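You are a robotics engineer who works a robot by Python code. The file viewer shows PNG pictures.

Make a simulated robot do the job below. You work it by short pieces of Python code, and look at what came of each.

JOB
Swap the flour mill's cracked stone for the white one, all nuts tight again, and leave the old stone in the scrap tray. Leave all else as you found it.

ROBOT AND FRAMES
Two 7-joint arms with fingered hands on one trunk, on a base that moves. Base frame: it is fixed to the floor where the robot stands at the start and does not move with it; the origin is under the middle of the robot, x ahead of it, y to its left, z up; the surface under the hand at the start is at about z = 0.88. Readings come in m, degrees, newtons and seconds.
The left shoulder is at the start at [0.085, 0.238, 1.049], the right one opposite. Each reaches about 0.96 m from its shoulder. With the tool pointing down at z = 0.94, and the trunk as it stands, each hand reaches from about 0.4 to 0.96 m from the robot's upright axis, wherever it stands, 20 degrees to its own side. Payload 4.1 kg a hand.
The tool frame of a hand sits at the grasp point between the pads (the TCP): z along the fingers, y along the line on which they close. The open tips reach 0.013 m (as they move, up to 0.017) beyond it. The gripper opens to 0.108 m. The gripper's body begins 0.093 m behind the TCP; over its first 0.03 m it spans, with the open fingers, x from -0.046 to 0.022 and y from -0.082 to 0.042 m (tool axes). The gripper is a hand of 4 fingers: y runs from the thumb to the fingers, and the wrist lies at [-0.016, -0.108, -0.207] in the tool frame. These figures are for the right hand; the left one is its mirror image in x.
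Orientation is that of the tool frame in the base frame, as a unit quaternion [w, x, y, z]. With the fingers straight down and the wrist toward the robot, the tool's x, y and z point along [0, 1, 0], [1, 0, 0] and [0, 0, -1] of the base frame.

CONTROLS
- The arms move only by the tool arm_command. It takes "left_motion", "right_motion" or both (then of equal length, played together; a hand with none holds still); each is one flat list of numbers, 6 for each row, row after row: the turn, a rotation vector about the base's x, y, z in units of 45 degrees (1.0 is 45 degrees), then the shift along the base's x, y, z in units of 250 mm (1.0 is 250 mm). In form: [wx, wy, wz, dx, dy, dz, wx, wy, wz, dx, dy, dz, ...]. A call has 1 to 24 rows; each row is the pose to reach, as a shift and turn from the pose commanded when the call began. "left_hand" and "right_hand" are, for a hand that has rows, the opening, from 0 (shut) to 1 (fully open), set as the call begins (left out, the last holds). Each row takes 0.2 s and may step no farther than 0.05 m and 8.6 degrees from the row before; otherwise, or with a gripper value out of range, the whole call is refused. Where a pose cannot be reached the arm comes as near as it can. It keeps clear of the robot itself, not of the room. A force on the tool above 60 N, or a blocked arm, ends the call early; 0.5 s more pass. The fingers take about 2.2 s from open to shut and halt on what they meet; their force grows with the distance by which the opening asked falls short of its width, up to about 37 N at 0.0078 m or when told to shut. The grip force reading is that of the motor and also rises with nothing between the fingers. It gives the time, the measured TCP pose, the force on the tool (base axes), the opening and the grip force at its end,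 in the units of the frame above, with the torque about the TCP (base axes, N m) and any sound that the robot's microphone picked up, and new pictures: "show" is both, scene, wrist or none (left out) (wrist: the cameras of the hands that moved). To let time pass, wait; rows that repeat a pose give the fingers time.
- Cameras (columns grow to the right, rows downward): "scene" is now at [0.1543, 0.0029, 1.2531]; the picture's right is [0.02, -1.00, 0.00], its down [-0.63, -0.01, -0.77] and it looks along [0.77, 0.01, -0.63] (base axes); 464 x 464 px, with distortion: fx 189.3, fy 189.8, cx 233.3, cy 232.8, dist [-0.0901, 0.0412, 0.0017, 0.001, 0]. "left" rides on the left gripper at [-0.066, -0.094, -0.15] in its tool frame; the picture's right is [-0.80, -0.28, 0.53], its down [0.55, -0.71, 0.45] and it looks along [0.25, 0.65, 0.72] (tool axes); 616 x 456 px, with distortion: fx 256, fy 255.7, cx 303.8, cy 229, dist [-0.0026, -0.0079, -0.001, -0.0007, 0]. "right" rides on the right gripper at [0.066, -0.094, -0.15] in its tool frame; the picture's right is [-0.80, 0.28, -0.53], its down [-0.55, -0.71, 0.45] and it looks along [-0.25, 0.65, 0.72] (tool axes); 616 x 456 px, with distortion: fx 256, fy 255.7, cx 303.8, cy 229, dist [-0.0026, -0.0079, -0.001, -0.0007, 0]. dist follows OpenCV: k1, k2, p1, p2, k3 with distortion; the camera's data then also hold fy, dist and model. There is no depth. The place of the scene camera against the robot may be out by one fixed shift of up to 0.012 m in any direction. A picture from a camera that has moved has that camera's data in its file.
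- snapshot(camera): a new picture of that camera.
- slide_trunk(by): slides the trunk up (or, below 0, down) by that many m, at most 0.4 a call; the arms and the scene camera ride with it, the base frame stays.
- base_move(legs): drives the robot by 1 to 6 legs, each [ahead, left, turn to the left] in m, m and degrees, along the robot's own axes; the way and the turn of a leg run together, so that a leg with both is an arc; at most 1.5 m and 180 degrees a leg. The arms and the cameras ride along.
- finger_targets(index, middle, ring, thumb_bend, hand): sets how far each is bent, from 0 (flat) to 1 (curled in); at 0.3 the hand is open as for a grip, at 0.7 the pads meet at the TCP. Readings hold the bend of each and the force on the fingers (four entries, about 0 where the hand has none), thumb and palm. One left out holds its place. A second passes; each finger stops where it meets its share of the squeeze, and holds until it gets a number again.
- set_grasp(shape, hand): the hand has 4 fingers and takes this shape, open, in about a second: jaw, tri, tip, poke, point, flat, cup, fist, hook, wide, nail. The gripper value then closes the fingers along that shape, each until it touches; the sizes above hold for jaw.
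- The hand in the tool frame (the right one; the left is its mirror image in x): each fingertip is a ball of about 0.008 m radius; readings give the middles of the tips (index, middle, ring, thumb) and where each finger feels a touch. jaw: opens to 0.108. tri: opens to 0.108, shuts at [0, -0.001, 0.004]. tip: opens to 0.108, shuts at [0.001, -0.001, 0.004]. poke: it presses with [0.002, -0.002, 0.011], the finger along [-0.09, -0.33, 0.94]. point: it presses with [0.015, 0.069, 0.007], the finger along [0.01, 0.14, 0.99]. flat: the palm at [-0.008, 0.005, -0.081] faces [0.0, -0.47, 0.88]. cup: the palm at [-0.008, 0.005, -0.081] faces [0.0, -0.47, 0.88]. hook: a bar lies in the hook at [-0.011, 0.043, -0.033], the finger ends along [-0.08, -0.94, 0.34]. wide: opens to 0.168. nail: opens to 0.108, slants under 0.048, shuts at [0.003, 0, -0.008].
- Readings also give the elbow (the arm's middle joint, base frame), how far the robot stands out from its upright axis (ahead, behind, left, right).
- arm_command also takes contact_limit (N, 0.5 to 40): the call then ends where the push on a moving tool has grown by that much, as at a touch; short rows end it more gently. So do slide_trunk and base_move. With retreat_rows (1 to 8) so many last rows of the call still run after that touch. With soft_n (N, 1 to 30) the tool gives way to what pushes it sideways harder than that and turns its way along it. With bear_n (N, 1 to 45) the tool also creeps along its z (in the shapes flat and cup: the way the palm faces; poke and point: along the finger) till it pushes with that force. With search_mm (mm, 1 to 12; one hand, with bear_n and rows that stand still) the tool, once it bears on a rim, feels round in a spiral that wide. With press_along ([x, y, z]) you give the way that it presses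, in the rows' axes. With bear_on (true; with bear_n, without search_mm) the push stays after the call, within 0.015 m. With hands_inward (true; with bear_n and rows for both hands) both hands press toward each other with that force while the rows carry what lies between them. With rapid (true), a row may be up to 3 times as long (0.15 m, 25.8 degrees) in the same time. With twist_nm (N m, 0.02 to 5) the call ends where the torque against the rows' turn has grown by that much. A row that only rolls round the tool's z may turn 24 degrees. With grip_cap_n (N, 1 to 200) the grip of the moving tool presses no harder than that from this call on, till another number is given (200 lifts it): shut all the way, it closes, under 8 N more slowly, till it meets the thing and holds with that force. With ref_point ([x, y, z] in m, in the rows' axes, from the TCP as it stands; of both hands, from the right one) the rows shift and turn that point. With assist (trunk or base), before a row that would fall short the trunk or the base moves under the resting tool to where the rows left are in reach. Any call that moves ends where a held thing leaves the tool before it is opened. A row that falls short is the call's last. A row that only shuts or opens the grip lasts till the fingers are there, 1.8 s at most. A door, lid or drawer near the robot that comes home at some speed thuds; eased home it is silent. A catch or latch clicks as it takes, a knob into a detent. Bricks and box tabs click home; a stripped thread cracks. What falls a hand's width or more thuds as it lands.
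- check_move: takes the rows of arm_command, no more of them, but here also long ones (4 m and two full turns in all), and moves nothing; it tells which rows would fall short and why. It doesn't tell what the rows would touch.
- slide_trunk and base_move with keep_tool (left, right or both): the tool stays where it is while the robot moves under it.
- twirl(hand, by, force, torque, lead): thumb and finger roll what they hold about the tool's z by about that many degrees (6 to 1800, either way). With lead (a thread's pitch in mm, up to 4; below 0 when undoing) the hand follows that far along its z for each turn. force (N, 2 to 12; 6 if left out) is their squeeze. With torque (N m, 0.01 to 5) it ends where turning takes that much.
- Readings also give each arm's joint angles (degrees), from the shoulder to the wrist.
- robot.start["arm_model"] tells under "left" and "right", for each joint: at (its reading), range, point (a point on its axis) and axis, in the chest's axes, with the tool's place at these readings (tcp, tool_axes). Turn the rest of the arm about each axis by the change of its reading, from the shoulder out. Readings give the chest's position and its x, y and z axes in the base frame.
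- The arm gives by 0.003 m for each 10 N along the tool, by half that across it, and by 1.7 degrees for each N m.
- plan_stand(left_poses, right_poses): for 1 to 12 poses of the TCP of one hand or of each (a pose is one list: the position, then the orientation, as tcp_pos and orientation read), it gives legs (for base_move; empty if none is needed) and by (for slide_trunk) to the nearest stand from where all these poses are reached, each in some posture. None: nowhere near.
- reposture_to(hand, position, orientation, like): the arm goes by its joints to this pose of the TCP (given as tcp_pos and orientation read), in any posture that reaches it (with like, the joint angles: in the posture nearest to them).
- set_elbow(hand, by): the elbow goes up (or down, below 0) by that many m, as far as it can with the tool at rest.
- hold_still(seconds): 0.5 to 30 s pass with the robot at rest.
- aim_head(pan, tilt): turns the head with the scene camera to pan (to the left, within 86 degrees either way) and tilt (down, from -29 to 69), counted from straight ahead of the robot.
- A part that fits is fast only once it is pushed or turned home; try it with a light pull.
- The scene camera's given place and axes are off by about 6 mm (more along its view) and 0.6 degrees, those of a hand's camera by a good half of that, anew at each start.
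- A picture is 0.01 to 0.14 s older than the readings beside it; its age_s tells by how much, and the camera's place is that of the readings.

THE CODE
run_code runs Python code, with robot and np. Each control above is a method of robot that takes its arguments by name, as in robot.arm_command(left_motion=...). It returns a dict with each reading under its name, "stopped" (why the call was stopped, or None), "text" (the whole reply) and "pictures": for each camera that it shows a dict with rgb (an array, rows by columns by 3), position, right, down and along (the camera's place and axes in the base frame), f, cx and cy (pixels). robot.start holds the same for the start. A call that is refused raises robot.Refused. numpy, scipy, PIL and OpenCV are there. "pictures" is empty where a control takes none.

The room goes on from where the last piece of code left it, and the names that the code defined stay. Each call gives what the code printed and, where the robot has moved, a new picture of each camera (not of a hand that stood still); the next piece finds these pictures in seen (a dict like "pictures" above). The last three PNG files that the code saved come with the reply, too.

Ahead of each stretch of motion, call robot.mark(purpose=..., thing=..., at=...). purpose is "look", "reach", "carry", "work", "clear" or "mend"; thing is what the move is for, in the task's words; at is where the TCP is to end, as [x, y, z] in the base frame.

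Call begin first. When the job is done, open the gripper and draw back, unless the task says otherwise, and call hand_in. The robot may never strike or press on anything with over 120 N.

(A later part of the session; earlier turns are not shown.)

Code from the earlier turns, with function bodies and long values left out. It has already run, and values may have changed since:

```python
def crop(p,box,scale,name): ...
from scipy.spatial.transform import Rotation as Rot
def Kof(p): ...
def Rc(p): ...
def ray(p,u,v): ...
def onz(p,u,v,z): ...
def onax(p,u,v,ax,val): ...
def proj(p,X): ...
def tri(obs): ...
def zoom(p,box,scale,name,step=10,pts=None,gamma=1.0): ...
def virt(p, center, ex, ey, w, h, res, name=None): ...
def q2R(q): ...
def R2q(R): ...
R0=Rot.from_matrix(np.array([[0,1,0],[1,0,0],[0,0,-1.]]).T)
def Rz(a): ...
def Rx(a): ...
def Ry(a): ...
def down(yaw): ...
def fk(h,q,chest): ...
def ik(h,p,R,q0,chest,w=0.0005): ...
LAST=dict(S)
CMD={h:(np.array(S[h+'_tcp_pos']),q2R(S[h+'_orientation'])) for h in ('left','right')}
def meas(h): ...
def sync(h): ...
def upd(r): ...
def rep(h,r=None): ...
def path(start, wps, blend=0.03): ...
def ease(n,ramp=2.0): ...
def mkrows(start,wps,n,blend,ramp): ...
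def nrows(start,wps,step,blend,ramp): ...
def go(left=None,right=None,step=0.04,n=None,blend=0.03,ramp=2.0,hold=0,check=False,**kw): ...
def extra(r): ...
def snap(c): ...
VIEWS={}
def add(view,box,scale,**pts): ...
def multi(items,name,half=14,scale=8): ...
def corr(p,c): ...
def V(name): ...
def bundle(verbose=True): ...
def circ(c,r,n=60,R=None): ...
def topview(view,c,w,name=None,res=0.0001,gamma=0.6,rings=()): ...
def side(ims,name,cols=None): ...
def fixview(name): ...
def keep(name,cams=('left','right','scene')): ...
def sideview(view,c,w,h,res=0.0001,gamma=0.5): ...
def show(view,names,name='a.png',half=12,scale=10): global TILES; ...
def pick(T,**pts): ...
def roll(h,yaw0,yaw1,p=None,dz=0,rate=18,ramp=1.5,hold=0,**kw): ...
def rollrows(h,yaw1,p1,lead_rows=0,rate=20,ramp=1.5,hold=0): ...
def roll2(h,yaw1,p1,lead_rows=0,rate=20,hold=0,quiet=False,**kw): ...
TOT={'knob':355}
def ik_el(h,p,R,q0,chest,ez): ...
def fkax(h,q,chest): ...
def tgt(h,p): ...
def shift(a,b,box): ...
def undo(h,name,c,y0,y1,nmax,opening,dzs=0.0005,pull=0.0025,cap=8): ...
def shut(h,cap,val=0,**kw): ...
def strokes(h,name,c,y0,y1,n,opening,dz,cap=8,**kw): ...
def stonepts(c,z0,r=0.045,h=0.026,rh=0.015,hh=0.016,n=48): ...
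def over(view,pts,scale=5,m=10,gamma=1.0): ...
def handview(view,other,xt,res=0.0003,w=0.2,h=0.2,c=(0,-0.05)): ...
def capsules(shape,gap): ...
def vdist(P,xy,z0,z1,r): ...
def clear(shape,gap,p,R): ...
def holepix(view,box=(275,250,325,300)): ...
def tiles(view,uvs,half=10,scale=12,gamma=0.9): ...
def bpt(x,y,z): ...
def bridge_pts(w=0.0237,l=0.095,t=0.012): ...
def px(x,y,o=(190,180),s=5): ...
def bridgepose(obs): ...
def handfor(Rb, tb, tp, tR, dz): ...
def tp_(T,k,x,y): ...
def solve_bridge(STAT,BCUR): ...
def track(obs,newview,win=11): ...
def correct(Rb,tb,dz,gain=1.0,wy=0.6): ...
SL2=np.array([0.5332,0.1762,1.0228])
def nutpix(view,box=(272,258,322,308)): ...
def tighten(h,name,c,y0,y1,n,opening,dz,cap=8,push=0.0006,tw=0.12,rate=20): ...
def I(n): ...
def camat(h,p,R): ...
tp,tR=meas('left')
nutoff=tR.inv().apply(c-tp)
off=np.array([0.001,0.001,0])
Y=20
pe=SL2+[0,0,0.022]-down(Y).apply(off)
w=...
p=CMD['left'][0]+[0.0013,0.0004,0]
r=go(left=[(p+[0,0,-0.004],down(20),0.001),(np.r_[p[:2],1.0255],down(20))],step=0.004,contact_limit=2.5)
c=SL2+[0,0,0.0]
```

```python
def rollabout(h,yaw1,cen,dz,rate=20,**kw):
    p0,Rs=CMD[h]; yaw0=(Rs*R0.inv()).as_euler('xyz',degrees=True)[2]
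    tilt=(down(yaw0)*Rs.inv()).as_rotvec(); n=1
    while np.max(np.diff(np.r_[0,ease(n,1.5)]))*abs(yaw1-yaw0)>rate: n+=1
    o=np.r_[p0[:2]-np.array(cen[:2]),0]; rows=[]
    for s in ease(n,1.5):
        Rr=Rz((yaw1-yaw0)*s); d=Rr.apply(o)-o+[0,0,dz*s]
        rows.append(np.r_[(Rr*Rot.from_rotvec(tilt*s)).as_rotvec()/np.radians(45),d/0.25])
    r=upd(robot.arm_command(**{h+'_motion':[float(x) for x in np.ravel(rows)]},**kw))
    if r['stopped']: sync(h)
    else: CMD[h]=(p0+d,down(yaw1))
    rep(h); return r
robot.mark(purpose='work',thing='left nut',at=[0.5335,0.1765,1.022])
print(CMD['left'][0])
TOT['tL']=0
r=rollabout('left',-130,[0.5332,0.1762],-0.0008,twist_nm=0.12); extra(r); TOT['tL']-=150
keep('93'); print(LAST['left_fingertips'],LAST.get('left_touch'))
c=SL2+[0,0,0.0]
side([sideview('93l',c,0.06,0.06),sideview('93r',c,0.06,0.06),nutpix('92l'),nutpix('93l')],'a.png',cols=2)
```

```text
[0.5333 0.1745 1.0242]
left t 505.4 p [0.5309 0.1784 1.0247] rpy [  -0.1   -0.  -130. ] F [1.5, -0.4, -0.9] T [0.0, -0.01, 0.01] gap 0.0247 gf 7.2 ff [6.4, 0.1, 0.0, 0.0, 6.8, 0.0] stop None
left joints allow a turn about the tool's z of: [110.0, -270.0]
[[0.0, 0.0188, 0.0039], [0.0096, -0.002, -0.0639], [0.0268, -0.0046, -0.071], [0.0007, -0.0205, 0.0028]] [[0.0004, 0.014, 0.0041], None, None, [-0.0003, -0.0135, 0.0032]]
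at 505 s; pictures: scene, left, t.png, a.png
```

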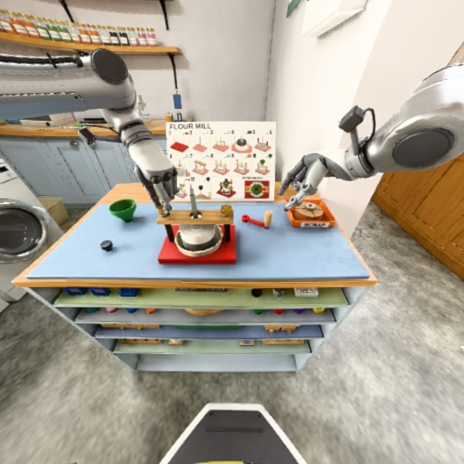

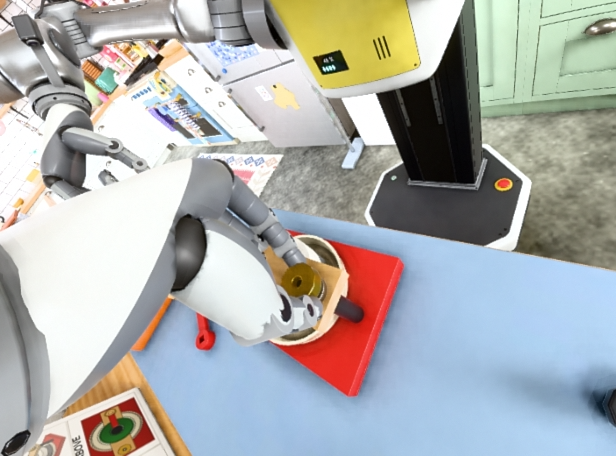

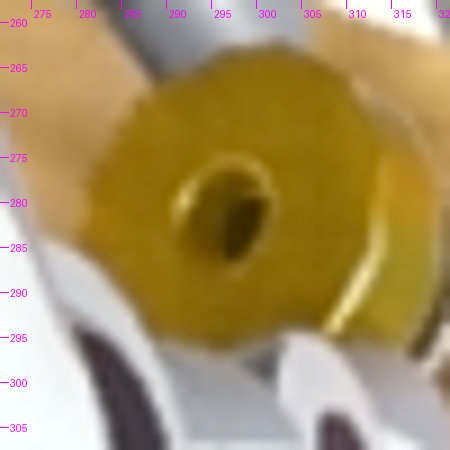

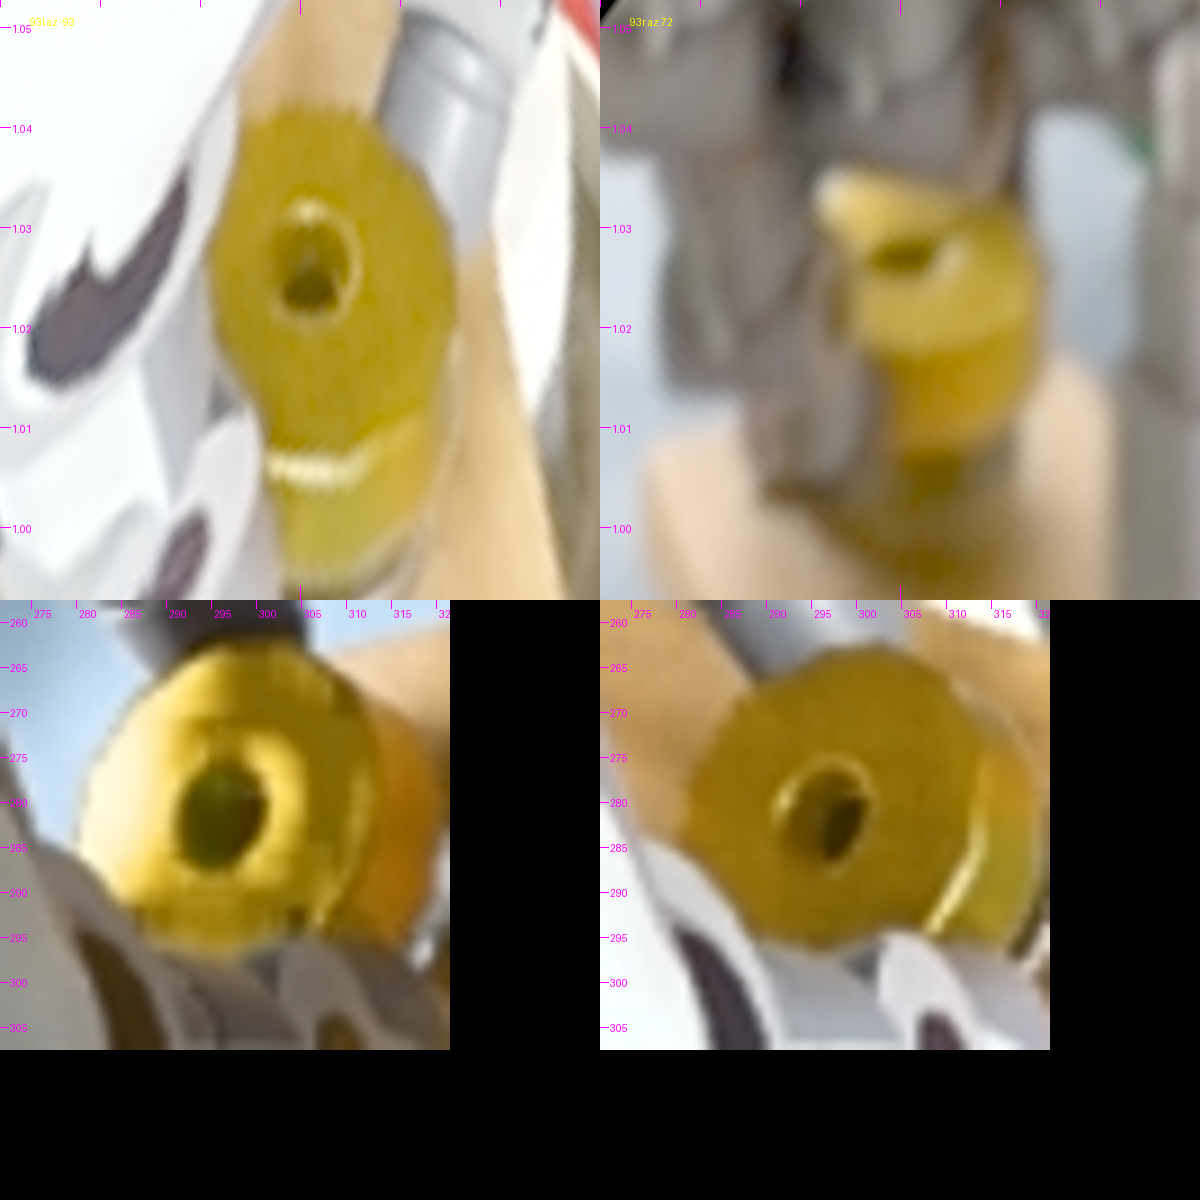

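```python
print(CMD['left'][0])
cL=np.array([0.5331,0.1763,1.0238])
cL=tighten('left','tL',cL,21,-131,3,0.35,0.0006,cap=8,push=0.0003,tw=0.12)
keep('94'); print(LAST['left_fingertips'],LAST.get('left_touch'))
c=SL2+[0,0,0.0]
side([sideview('93r',c,0.06,0.06),sideview('94r',c,0.06,0.06),nutpix('93l'),nutpix('94l')],'a.png',cols=2)
```

```text
[0.5323 0.1776 1.0234]
left t 510.2 p [0.5329 0.1776 1.0244] rpy [-0.2 -0.1 21.2] F [-1.2, 0.6, -0.7] T [-0.01, -0.02, -0.06] gap 0.0282 gf 8.0 ff [6.8, 0.0, 0.0, 0.0, 7.0, 0.0] stop None
   tips [[-0.001, 0.0205, 0.0036], [0.0085, -0.0045, -0.0558], [0.0268, -0.0078, -0.0649], [0.001, -0.0199, 0.0029]]
left t 512.6 p [0.5324 0.1778 1.0245] rpy [   0.3   -0.1 -131.1] F [0.2, -0.1, -0.4] T [0.02, 0.01, 0.03] gap 0.0259 gf 4.1 ff [3.5, 0.0, 0.0, 0.1, 4.3, 0.0] stop None
left t 517.0 p [0.5325 0.1789 1.0244] rpy [-0.2  0.  20.9] F [0.1, 0.1, 1.0] T [0.0, 0.03, 0.0] gap 0.0296 gf 7.1 ff [3.5, 0.1, 0.0, 0.0, 3.9, 0.1] stop None
   tips [[-0.0008, 0.021, 0.0047], [0.0098, -0.0043, -0.0525], [0.027, -0.0082, -0.0605], [0.0006, -0.0216, 0.0032]]
left t 519.3 p [0.5342 0.1775 1.0239] rpy [   0.3   -0.  -131. ] F [2.6, 0.1, 1.0] T [0.01, -0.04, 0.03] gap 0.0265 gf 8.3 ff [4.7, 0.1, 0.0, 0.1, 6.2, 0.0] stop None
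left t 524.2 p [0.5314 0.1772 1.0227] rpy [ 0.1  0.1 20.8] F [-1.0, 0.5, -0.3] T [0.03, 0.03, -0.01] gap 0.0275 gf 8.1 ff [6.4, 0.1, 0.0, 0.0, 7.0, 0.1] stop None
   tips [[0.0005, 0.0212, 0.0032], [0.0087, -0.0035, -0.0578], [0.0263, -0.0078, -0.0649], [0.0007, -0.0197, 0.0031]]
left t 526.5 p [0.5333 0.1772 1.0223] rpy [   0.1    0.  -131. ] F [1.2, 0.0, -0.6] T [0.03, -0.04, 0.05] gap 0.0255 gf 3.4 ff [5.5, 0.0, 0.0, 0.0, 6.3, 0.0] stop None
total -606
[[0.0005, 0.0205, 0.0037], [0.0086, -0.0035, -0.0635], [0.0273, -0.0057, -0.0704], [0.0007, -0.0197, 0.0031]] [[0.0, 0.0147, 0.0038], None, None, [-0.0004, -0.0125, 0.0032]]
at 527 s; pictures: scene, t.png, a.png
```

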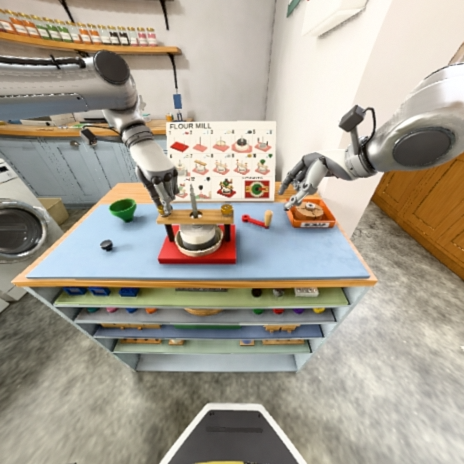

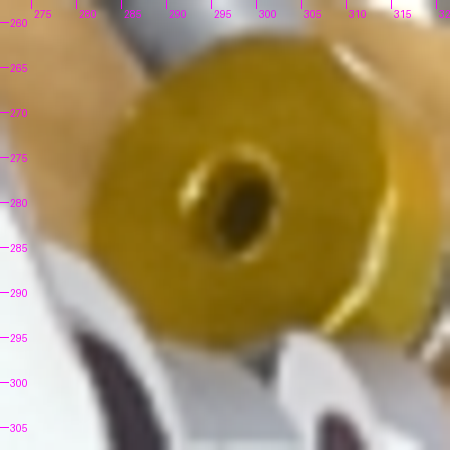

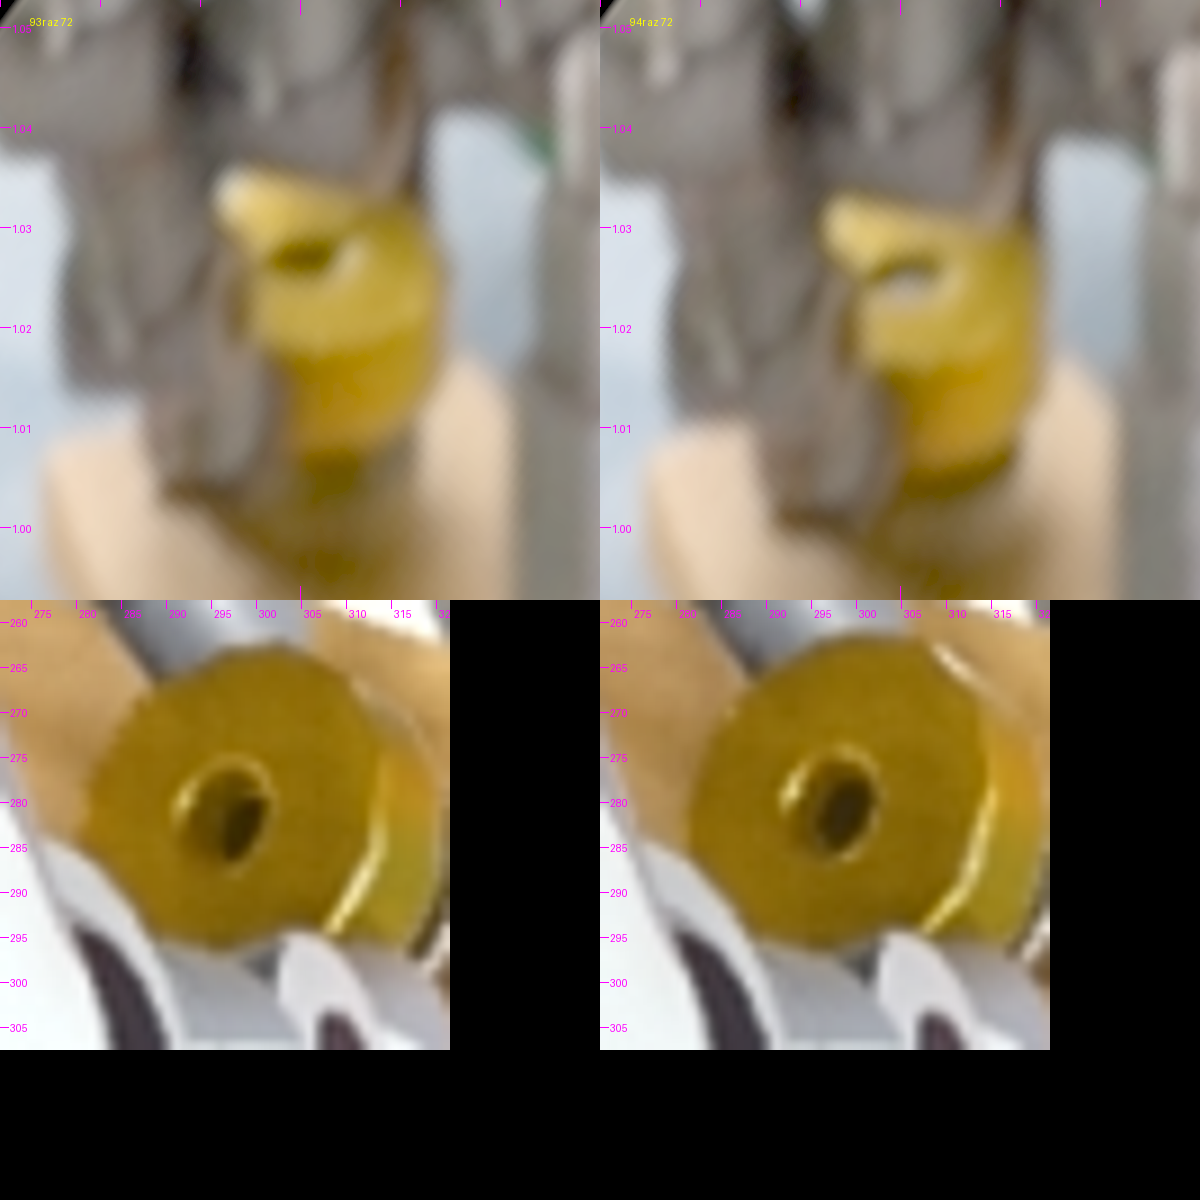

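```python
cL=tighten('left','tL',cL,21,-131,2,0.35,0.0006,cap=8,push=0.0002,tw=0.12)
keep('95'); print(LAST['left_fingertips'],LAST.get('left_touch'))
c=SL2+[0,0,0.0]
side([sideview('94r',c,0.06,0.06),sideview('95r',c,0.06,0.06),nutpix('94l'),nutpix('95l')],'a.png',cols=2)
```

```text
left t 531.1 p [0.5325 0.1768 1.0224] rpy [ 0.   0.2 20.9] F [0.8, 1.3, -1.0] T [-0.01, 0.0, -0.04] gap 0.0263 gf 5.8 ff [4.9, 0.0, 0.0, 0.0, 4.2, 0.0] stop None
   tips [[0.0005, 0.0222, 0.0041], [0.0094, -0.0021, -0.0522], [0.0275, -0.0068, -0.0619], [0.0002, -0.0197, 0.0026]]
left t 533.5 p [0.5339 0.1783 1.023 ] rpy [   0.3   -0.  -130.9] F [2.2, 0.9, 0.5] T [-0.04, 0.01, 0.04] gap 0.0252 gf 6.2 ff [4.5, 0.0, 0.1, 0.1, 6.1, 0.0] stop None
left t 538.2 p [0.5325 0.1785 1.0227] rpy [-0.1 -0.1 21. ] F [-0.9, 0.6, 0.0] T [0.03, 0.01, -0.01] gap 0.0247 gf 4.7 ff [3.6, 0.0, 0.1, 0.0, 4.0, 0.0] stop None
   tips [[0.0008, 0.0212, 0.0055], [0.009, -0.0043, -0.0556], [0.0272, -0.0087, -0.0655], [0.0007, -0.0209, 0.0033]]
left t 540.5 p [0.5335 0.178  1.0219] rpy [   0.2   -0.2 -131. ] F [1.3, 0.0, -1.1] T [0.01, -0.03, 0.02] gap 0.0248 gf 3.7 ff [4.0, 0.0, 0.0, 0.0, 4.6, 0.0] stop None
total -910
[[-0.0001, 0.0198, 0.0033], [0.0094, -0.0017, -0.0629], [0.0274, -0.004, -0.071], [0.001, -0.0204, 0.003]] [[0.0011, 0.0137, 0.0044], None, None, [-0.0002, -0.0146, 0.0029]]
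at 541 s; pictures: scene, t.png, a.png
```

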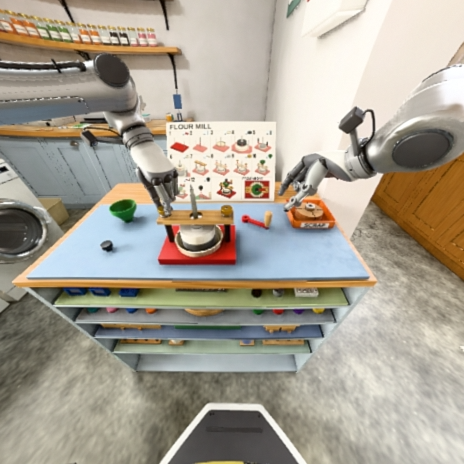

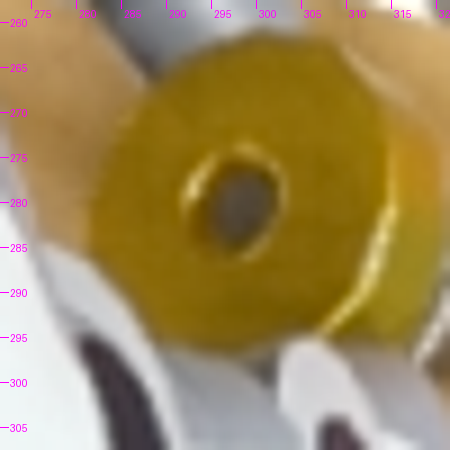

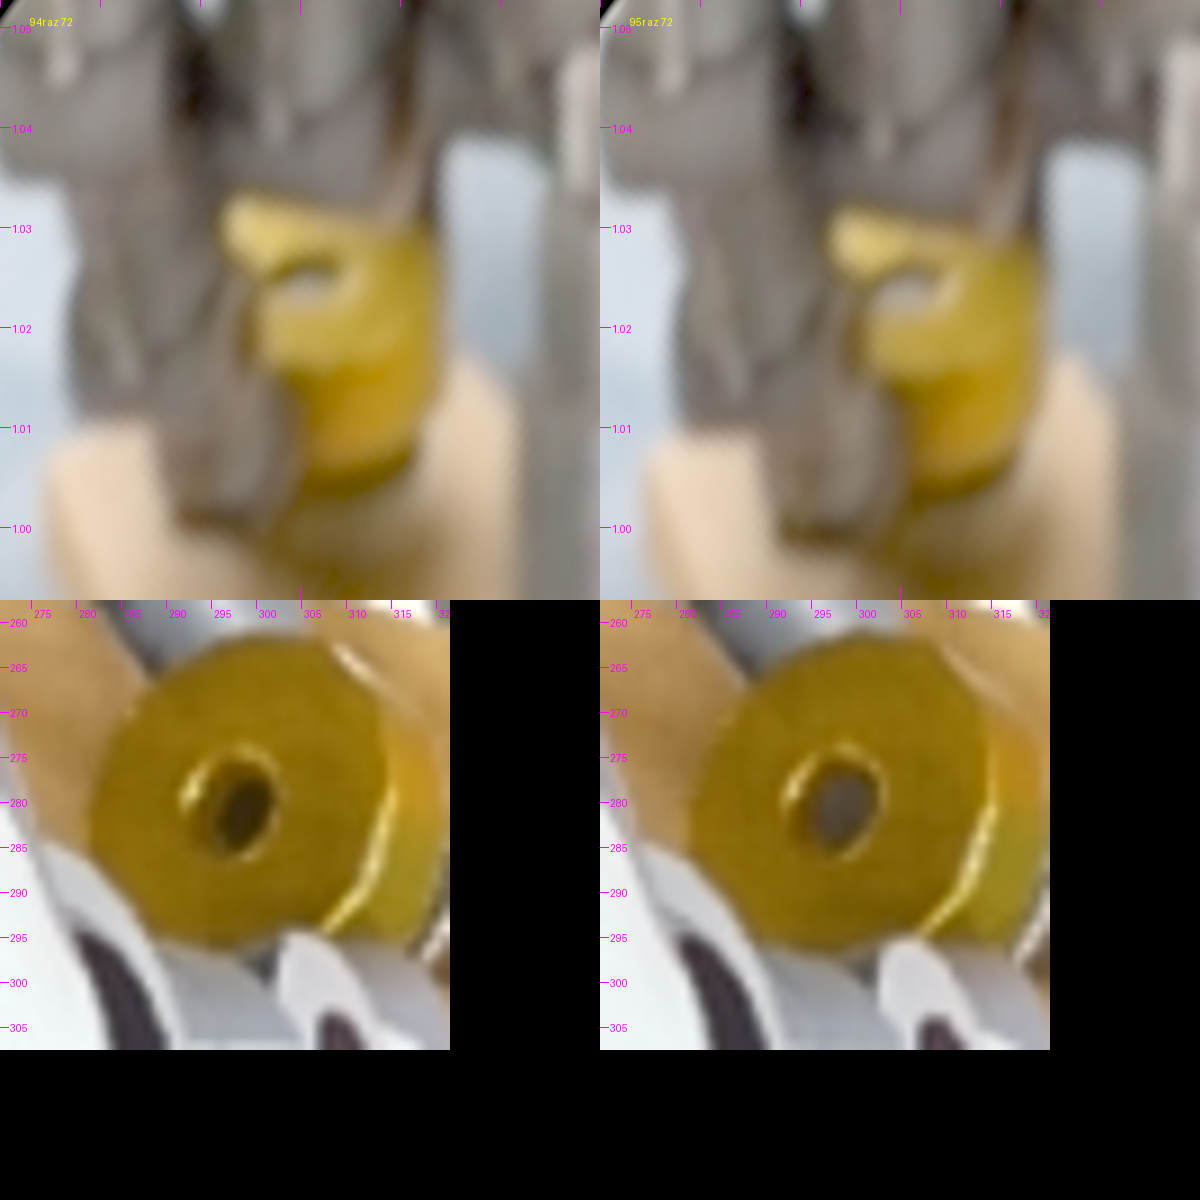

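```python
cL=tighten('left','tL',cL+[0.0003,0,0.0002],21,-131,2,0.35,0.0005,cap=10,push=0.0001,tw=0.11,rate=8)
keep('96'); print(LAST['left_fingertips'],LAST.get('left_touch'))
c=SL2+[0,0,0.0]
side([sideview('95r',c,0.06,0.06),sideview('96r',c,0.06,0.06),nutpix('95l'),nutpix('96l')],'a.png',cols=2)
```

```text
left t 545.0 p [0.5317 0.1765 1.0214] rpy [-0.  -0.2 20.9] F [0.1, 1.2, -0.1] T [0.01, -0.01, -0.01] gap 0.0268 gf 9.5 ff [6.6, 0.0, 0.1, 0.0, 5.6, 0.0] stop None
   tips [[-0.0011, 0.0203, 0.0041], [0.0101, -0.0044, -0.0534], [0.0275, -0.007, -0.0616], [0.0017, -0.0213, 0.0032]]
left t 549.7 p [0.5319 0.1765 1.0213] rpy [   0.1    0.  -131.2] F [-0.8, -0.8, -0.9] T [-0.02, 0.03, 0.02] gap 0.0244 gf 4.1 ff [4.1, 0.1, 0.0, 0.0, 3.3, 0.0] stop None
left t 554.7 p [0.532  0.177  1.0203] rpy [ 0.3  0.2 20.9] F [0.1, 0.9, -0.4] T [0.05, 0.01, 0.0] gap 0.0282 gf 6.5 ff [5.4, 0.0, 0.1, 0.1, 4.2, 0.0] stop None
   tips [[-0.0009, 0.0209, 0.0038], [0.0092, -0.0037, -0.057], [0.0272, -0.0074, -0.065], [0.0005, -0.0195, 0.0029]]
left t 559.4 p [0.5325 0.1768 1.02  ] rpy [   0.1   -0.1 -131.2] F [2.4, -2.0, 1.9] T [0.0, 0.0, 0.06] gap 0.025 gf 6.2 ff [3.8, 0.1, 0.1, 0.1, 4.1, 0.1] stop None
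total -1214
[[0.0002, 0.0201, 0.0035], [0.0089, -0.0025, -0.0616], [0.0268, -0.0048, -0.0682], [0.0005, -0.0195, 0.0029]] [[-0.0004, 0.0142, 0.0042], None, None, [0.0009, -0.0141, 0.0034]]
at 559 s; pictures: scene, t.png, a.png
```

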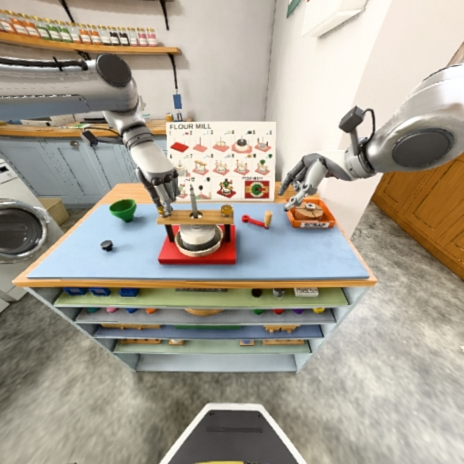

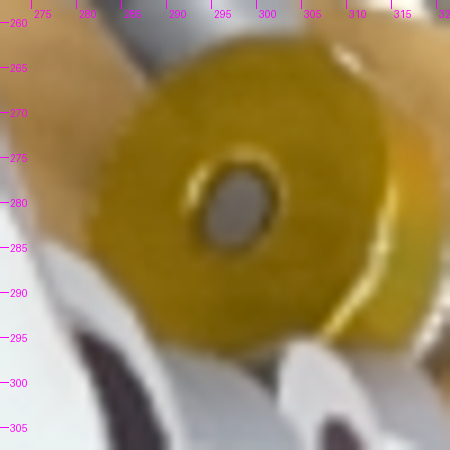

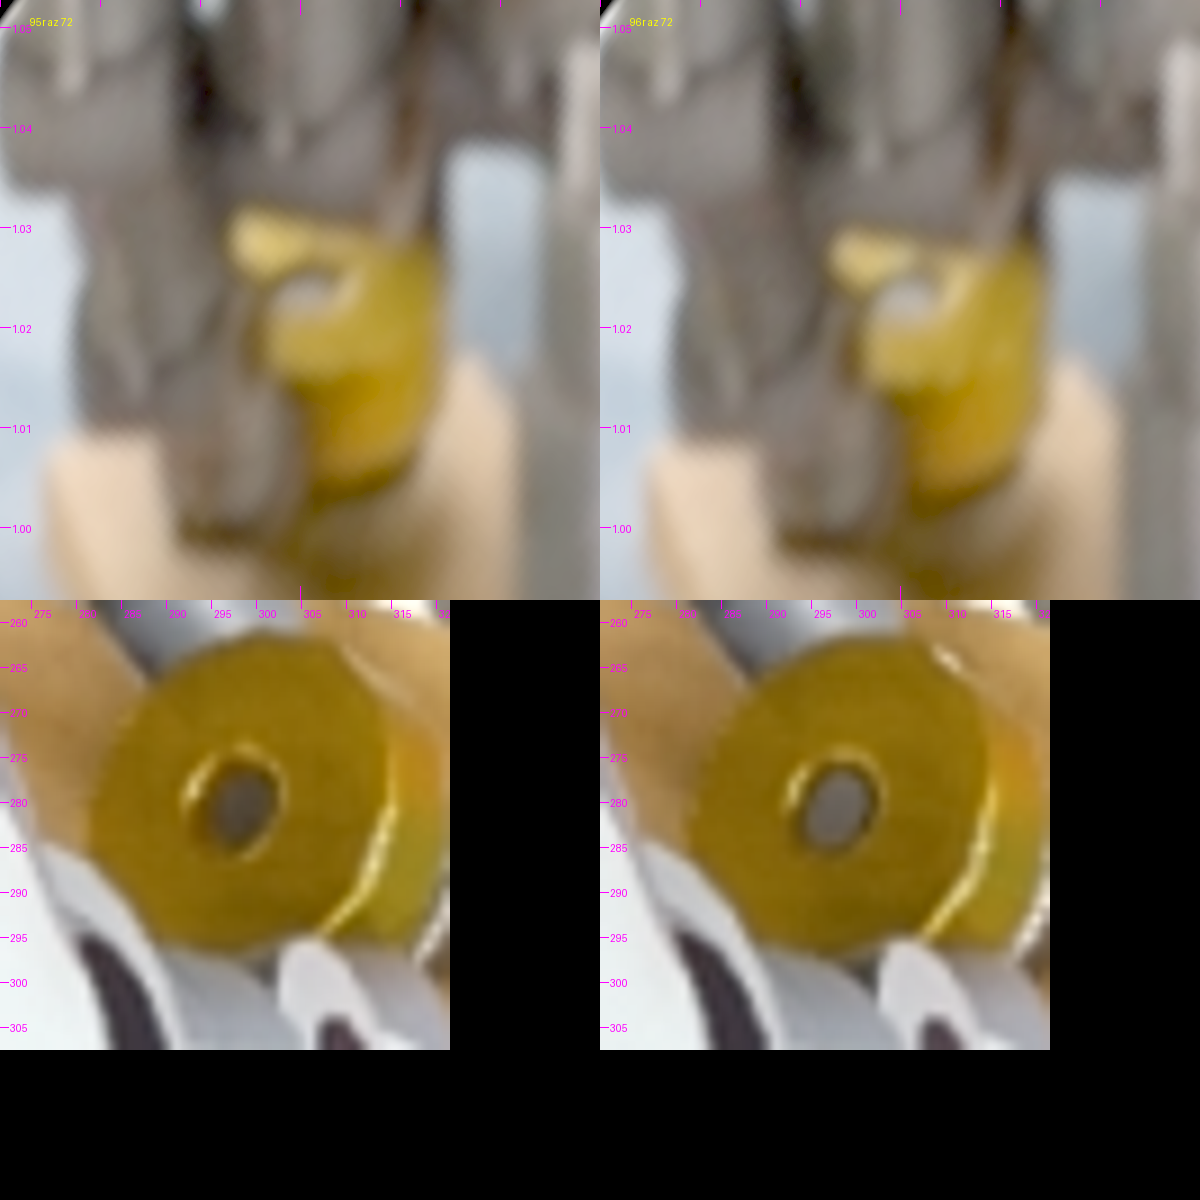

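```python
r=go(left=[(CMD['left'][0],down(-155))],check=True)
if 'fall short' not in r['text']:
    r=roll2('left',-155,CMD['left'][0]+[0,0,0.0003],rate=3,twist_nm=0.07,left_hand=0,grip_cap_n=11); extra(r)
    keep('97'); print(LAST['left_fingertips'],LAST.get('left_touch'))
    side([nutpix('96l'),nutpix('97l')],'a.png',cols=2)
```

```text
6 rows: every row is in reach
left fingertips at the last pose, as now bent (base frame): [[0.515, 0.169, 1.017], [0.54, 0.171, 1.081], [0.549, 0.155, 1.088], [0.552, 0.185, 1.018]]
left t 561.9 p [0.5333 0.1778 1.0205] rpy [   0.1   -0.1 -155.1] F [1.7, -0.4, 0.4] T [0.01, -0.05, 0.08] gap 0.0235 gf 11.0 ff [9.5, 0.0, 0.1, 0.0, 10.5, 0.0] stop None
left joints allow a turn about the tool's z of: [90.0, -290.0]
[[0.0002, 0.0183, 0.0042], [0.009, -0.0034, -0.0624], [0.0271, -0.0051, -0.0701], [0.0005, -0.0195, 0.0029]] [[-0.0006, 0.013, 0.0036], None, None, [0.001, -0.0143, 0.0029]]
at 562 s; pictures: scene, left, t.png, a.png
```

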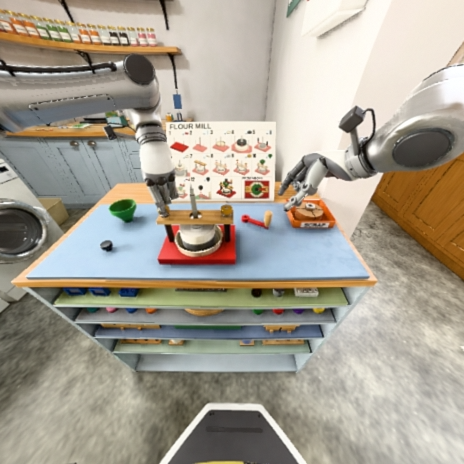

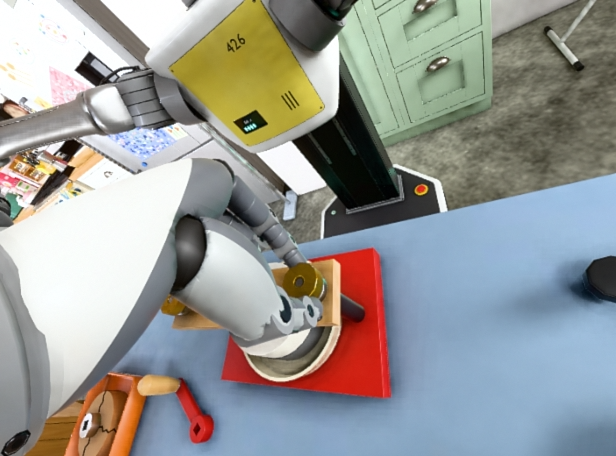

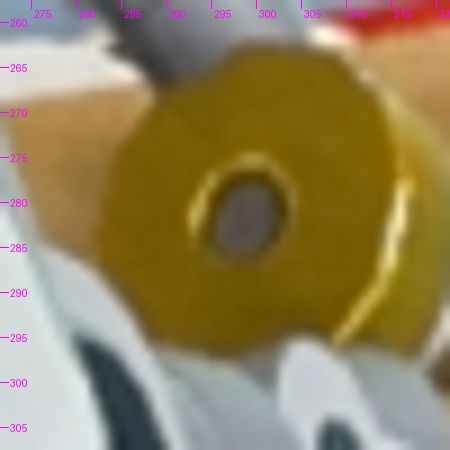

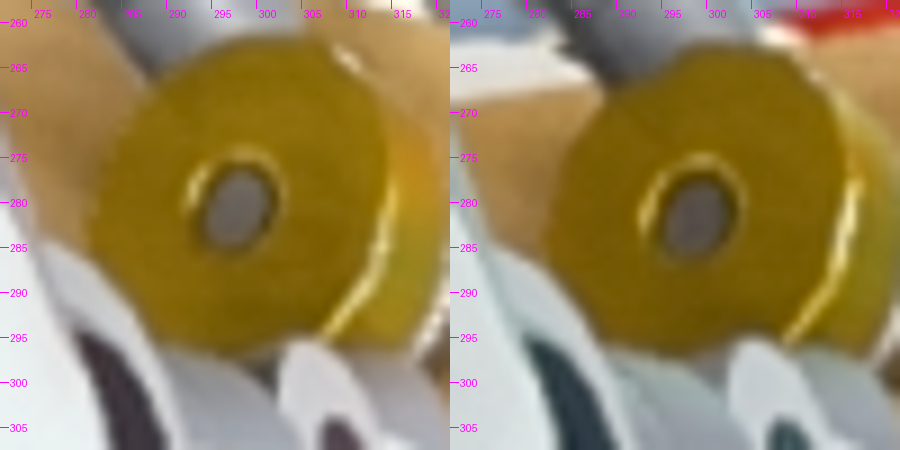

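```python
r=go(left=[(CMD['left'][0],down(-175))],check=True)
if 'fall short' not in r['text']:
    r=roll2('left',-175,CMD['left'][0],rate=3,twist_nm=0.06); extra(r)
    keep('98'); print(LAST['left_fingertips'],LAST.get('left_touch'),LAST['left_joint angles'],LAST['left_elbow'])
    side([nutpix('97l'),nutpix('98l')],'a.png',cols=2)
```

```text
5 rows: every row is in reach
left fingertips at the last pose, as now bent (base frame): [[0.515, 0.176, 1.017], [0.537, 0.169, 1.084], [0.541, 0.151, 1.091], [0.553, 0.178, 1.018]]
left t 564.7 p [0.5335 0.1772 1.0214] rpy [  -0.    -0.2 -173.7] F [-0.8, 0.7, -0.7] T [-0.03, 0.01, 0.12] gap 0.0245 gf 11.5 ff [10.6, 0.1, 0.0, 0.0, 10.4, 0.0] stop stopped in row 9 (left hand): the torque grew by the amount asked; the commanded pose is now the measured one
left joints allow a turn about the tool's z of: [70.0, -310.0]
stopped in row 9 (left hand): the torque grew by the amount asked; the commanded pose is now the measured one
[[-0.0006, 0.02, 0.0038], [0.009, -0.0034, -0.0624], [0.0271, -0.0051, -0.0701], [0.0005, -0.0195, 0.0029]] [[-0.0006, 0.0143, 0.0031], None, None, [0.0017, -0.014, 0.0037]] [104.9, 56.2, -77.1, 91.2, 148.0, -110.5, -106.4] [0.3935, 0.4127, 1.2177]
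at 565 s; pictures: scene, left, t.png, a.png
```

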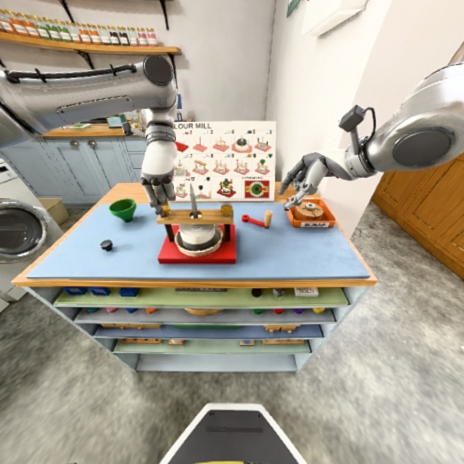

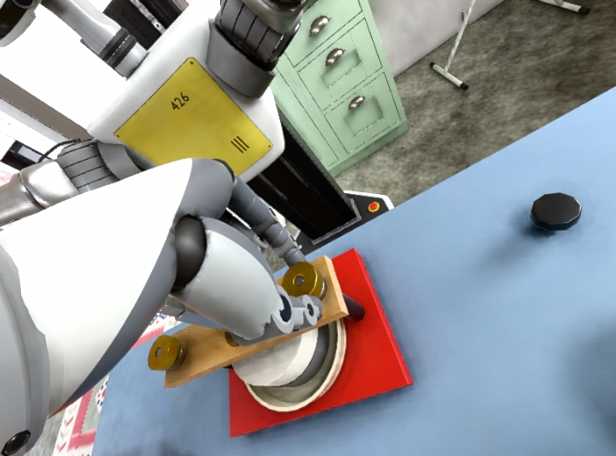

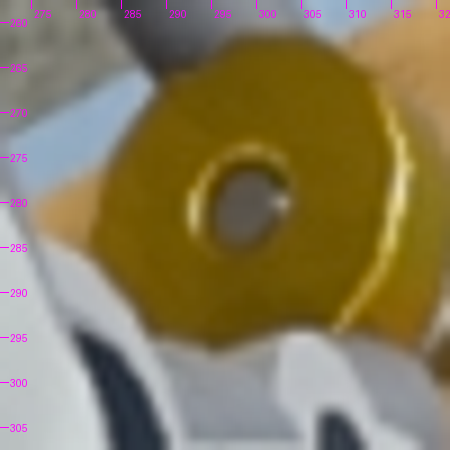

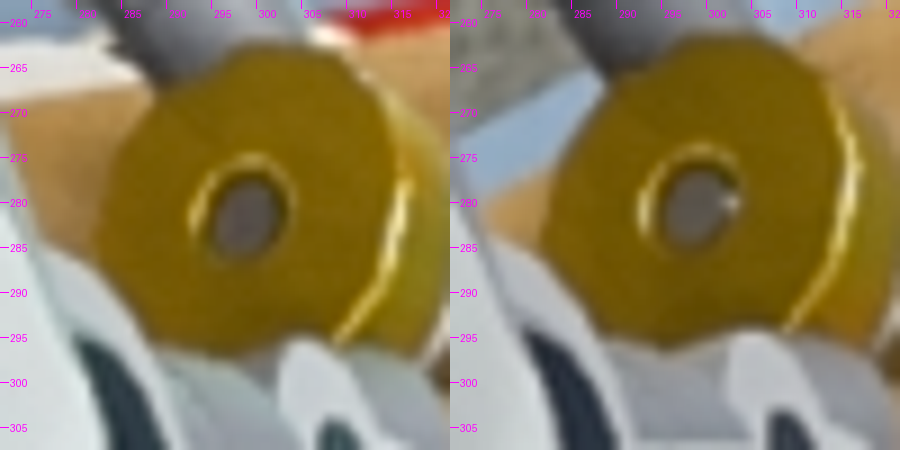

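```python
def yawof(R): return (R*R0.inv()).as_euler('xyz',degrees=True)[2]
rows=[[0,0,-a/45,0,0,0] for a in (2,4,6,8,10)]
r=upd(robot.arm_command(left_motion=[float(x) for x in np.ravel(rows)],twist_nm=0.04)); sync('left'); rep('left'); extra(r)
keep('99'); print(LAST['left_fingertips'],LAST.get('left_touch'),LAST['left_joint angles'],LAST['left_elbow'])
side([nutpix('98l'),nutpix('99l')],'a.png',cols=2)
```

```text
left t 566.5 p [0.5338 0.1774 1.0213] rpy [  0.1  -0.2 179.4] F [-0.1, -1.6, -0.5] T [0.0, 0.02, 0.12] gap 0.0243 gf 11.4 ff [10.8, 0.0, 0.0, 0.1, 10.2, 0.0] stop stopped in row 5 (left hand): the torque grew by the amount asked; the commanded pose is now the measured one
left joints allow a turn about the tool's z of: [60.0, -320.0]
stopped in row 5 (left hand): the torque grew by the amount asked; the commanded pose is now the measured one
[[-0.0003, 0.0188, 0.0038], [0.009, -0.0034, -0.0624], [0.0271, -0.0051, -0.0701], [0.0008, -0.0185, 0.0035]] [[-0.0017, 0.0149, 0.0037], None, None, [0.0013, -0.0133, 0.0033]] [104.2, 54.9, -75.6, 91.3, 146.5, -114.1, -110.8] [0.4027, 0.4055, 1.2113]
at 567 s; pictures: scene, left, t.png, a.png
```

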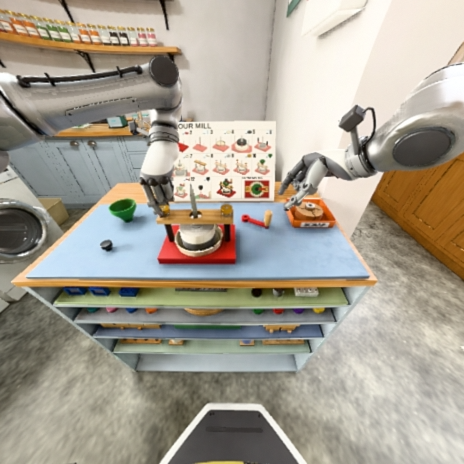

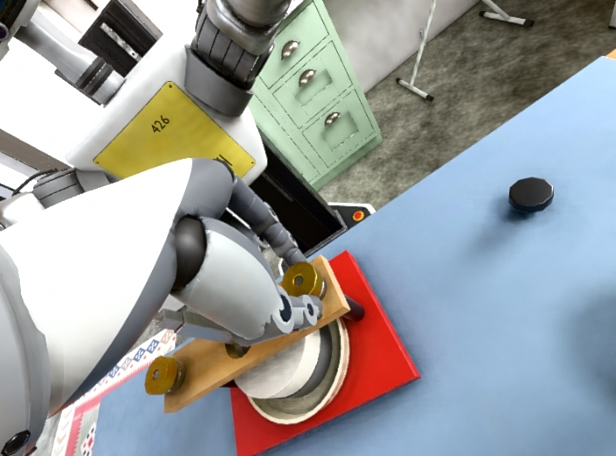

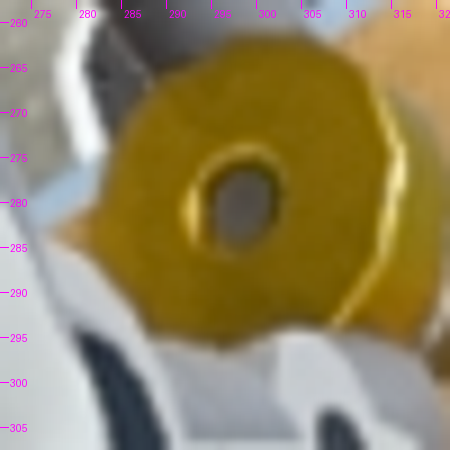

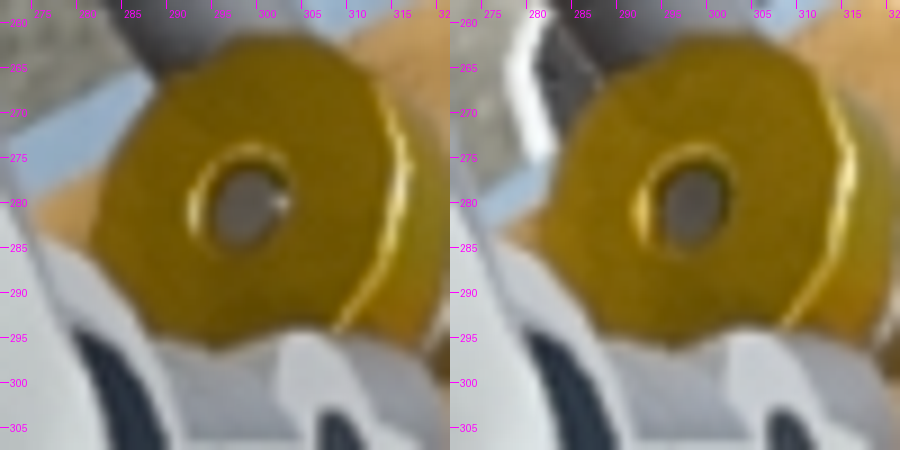

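```python
p0,Rs=CMD['left']
HP=np.array([0.661,0.3714,0.9535])
w=[(p0+[0,0.001,0.03],Rs,0.015),(np.array([0.56,0.24,1.07]),down(-140),0.05),(np.array([0.64,0.35,1.05]),down(-55),0.04),(HP+[0,0,0.055],down(-30))]
r=go(left=w,check=True)
print(nrows(CMD['left'],w,0.04,0.03,2.0))
for k in sorted([k for k in VIEWS if k[-1]=='l'],key=lambda s:int(s[:-1])):
    if 'tcp' in VIEWS[k] and 18<=int(k[:-1])<=40: print(k,np.round(VIEWS[k]['tcp'][0],4),round(yawof(VIEWS[k]['tcp'][1])),end=' | ')
```

```text
24 rows: every row is in reach
left fingertips at the last pose, as now bent (base frame): [[0.678, 0.362, 1.004], [0.664, 0.381, 1.071], [0.671, 0.397, 1.078], [0.646, 0.382, 1.005]]
24
18l [0.5178 0.3672 0.9181] -40 | 19l [0.5178 0.3673 0.918 ] -40 | 20l [0.5271 0.2515 1.1007] -45 | 21l [0.5272 0.2517 1.1007] -45 | 22l [0.5273 0.2515 1.1009] -45 | 23l [0.5265 0.2509 1.0997] -45 | 24l [0.5261 0.251  1.1   ] -45 | 25l [0.5346 0.1001 1.098 ] -30 | 26l [0.5335 0.0992 1.0496] -30 | 27l [0.5344 0.0995 1.0672] -30 | 28l [0.5349 0.0994 1.1693] -30 | 29l [0.6621 0.3709 0.9634] -30 | 30l [0.6609 0.3714 0.9535] -30 | 31l [0.6609 0.3714 0.9533] -30 | 32l [0.5497 0.3084 1.0685] -50 | 35l [0.5493 0.3087 1.0684] -50 | 36l [0.549  0.3084 1.0702] -50 | 37l [0.5493 0.3084 1.0701] -50 | 38l [0.5484 0.3085 1.0697] -50 | 39l [0.5498 0.3074 1.0697] -50 | 40l [0.5499 0.3075 1.0698] -50 |
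at 567 s; pictures: scene
```

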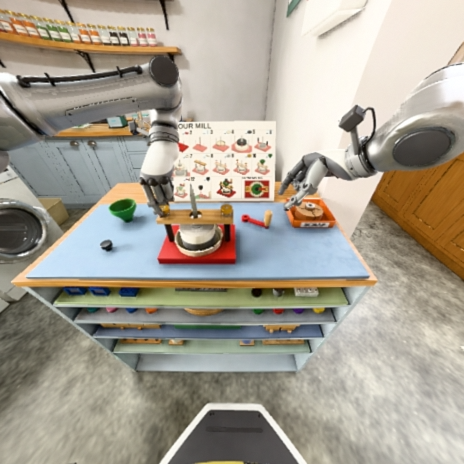

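```python
robot.mark(purpose='clear',thing='left nut',at=list(p0+[0,0,0.03]))
r=upd(robot.arm_command(left_motion=[0.]*6,left_hand=0.4)); rep('left')
robot.mark(purpose='reach',thing='hopper',at=list(HP))
r=go(left=w,left_hand=0.6)
r=upd(robot.set_grasp(shape='tri',hand='left')); rep('left')
keep('100'); print(LAST['left_fingertips'],LAST['left_joint angles'],LAST['left_elbow'])
side([I('100l'),I('30l'),I('25l'),I('100r')],'a.png',cols=2)
```

```text
left t 568.2 p [0.534  0.1777 1.0214] rpy [  0.1  -0.2 179.2] F [-0.2, -0.3, -0.1] T [-0.04, 0.0, 0.0] gap 0.0421 gf 0.1 ff [0.0, 0.0, 0.1, 0.0, 0.1, 0.0] stop None
left t 573.5 p [0.661  0.3717 1.0083] rpy [  0.3   0.2 -30.3] F [0.2, -0.8, 0.4] T [0.01, 0.0, -0.02] gap 0.0632 gf 0.0 ff [0.0, 0.0, 0.1, 0.1, 0.1, 0.0] stop None
left t 574.4 p [0.661  0.3717 1.0087] rpy [  0.1   0.2 -30.3] F [0.0, -0.3, -0.4] T [-0.01, -0.03, 0.02] gap 0.1042 gf 0.1 ff [0.0, 0.0, 0.0, 0.0, 0.1, 0.1] stop None
[[-0.0094, 0.0602, 0.0043], [0.0103, 0.0566, 0.0034], [0.0264, -0.0077, -0.0596], [0.0065, -0.0603, 0.0021]] [122.4, 84.4, -116.8, 102.6, 115.6, -44.8, 2.0] [0.2433, 0.5305, 1.2495]
at 574 s; pictures: scene, left, a.png
```

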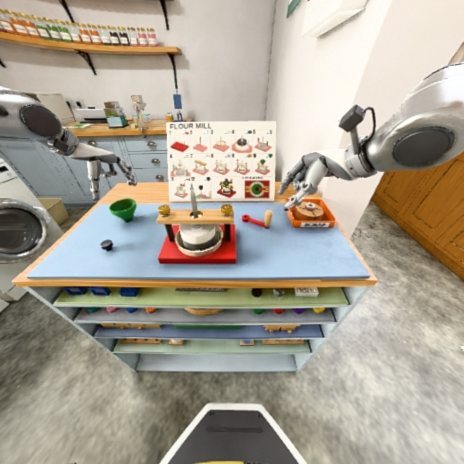

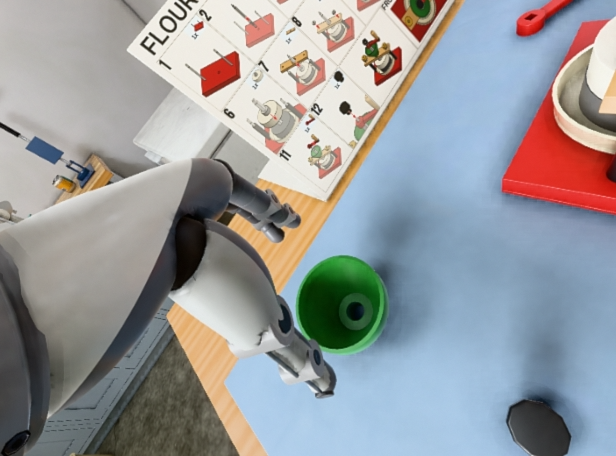

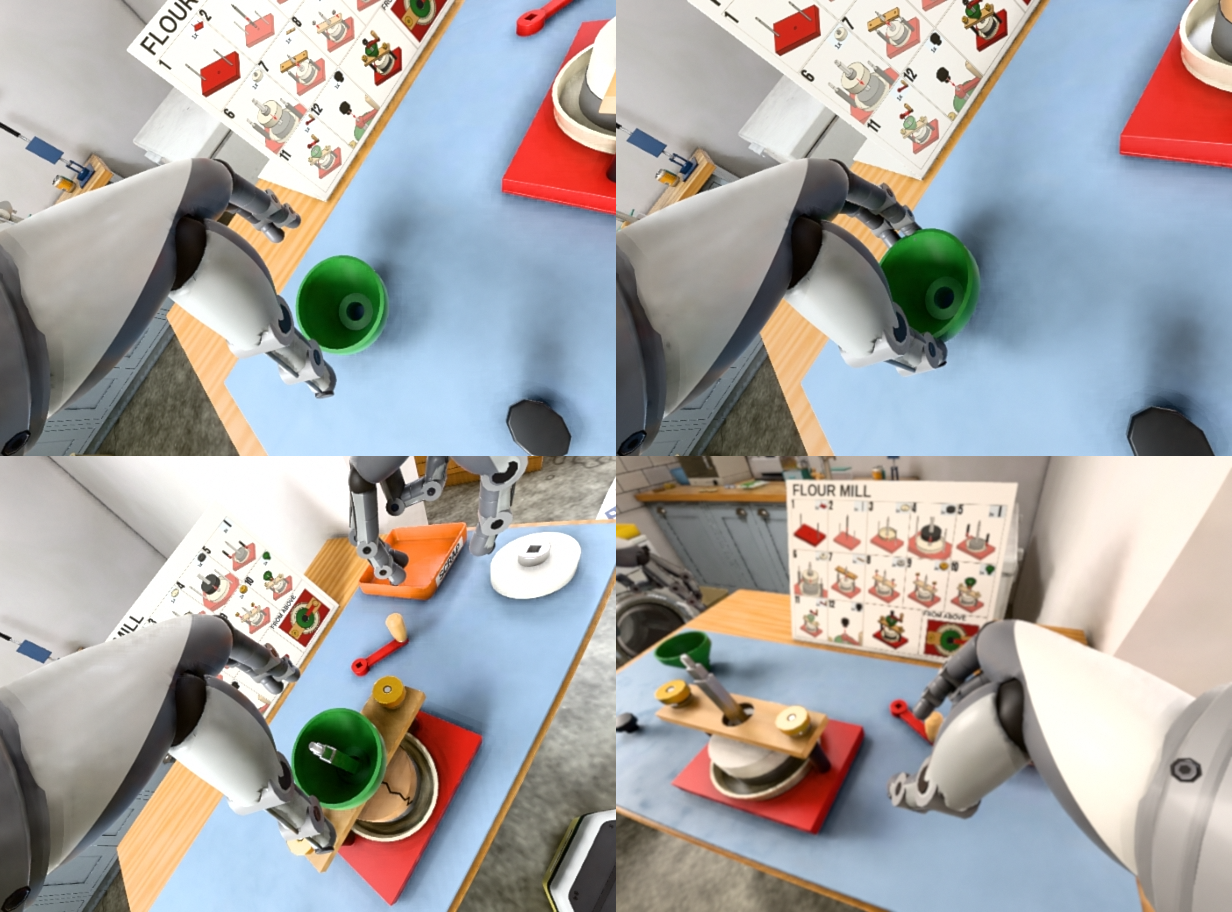

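```python
ims=[topview(k,[0.661,0.3714,0.9525],0.11,res=0.0002,rings=(0.039,)) for k in ('100l','30l','31l','32l')]
side(ims,'a.png',cols=2)
```

```text
at 574 s; pictures: a.png
```

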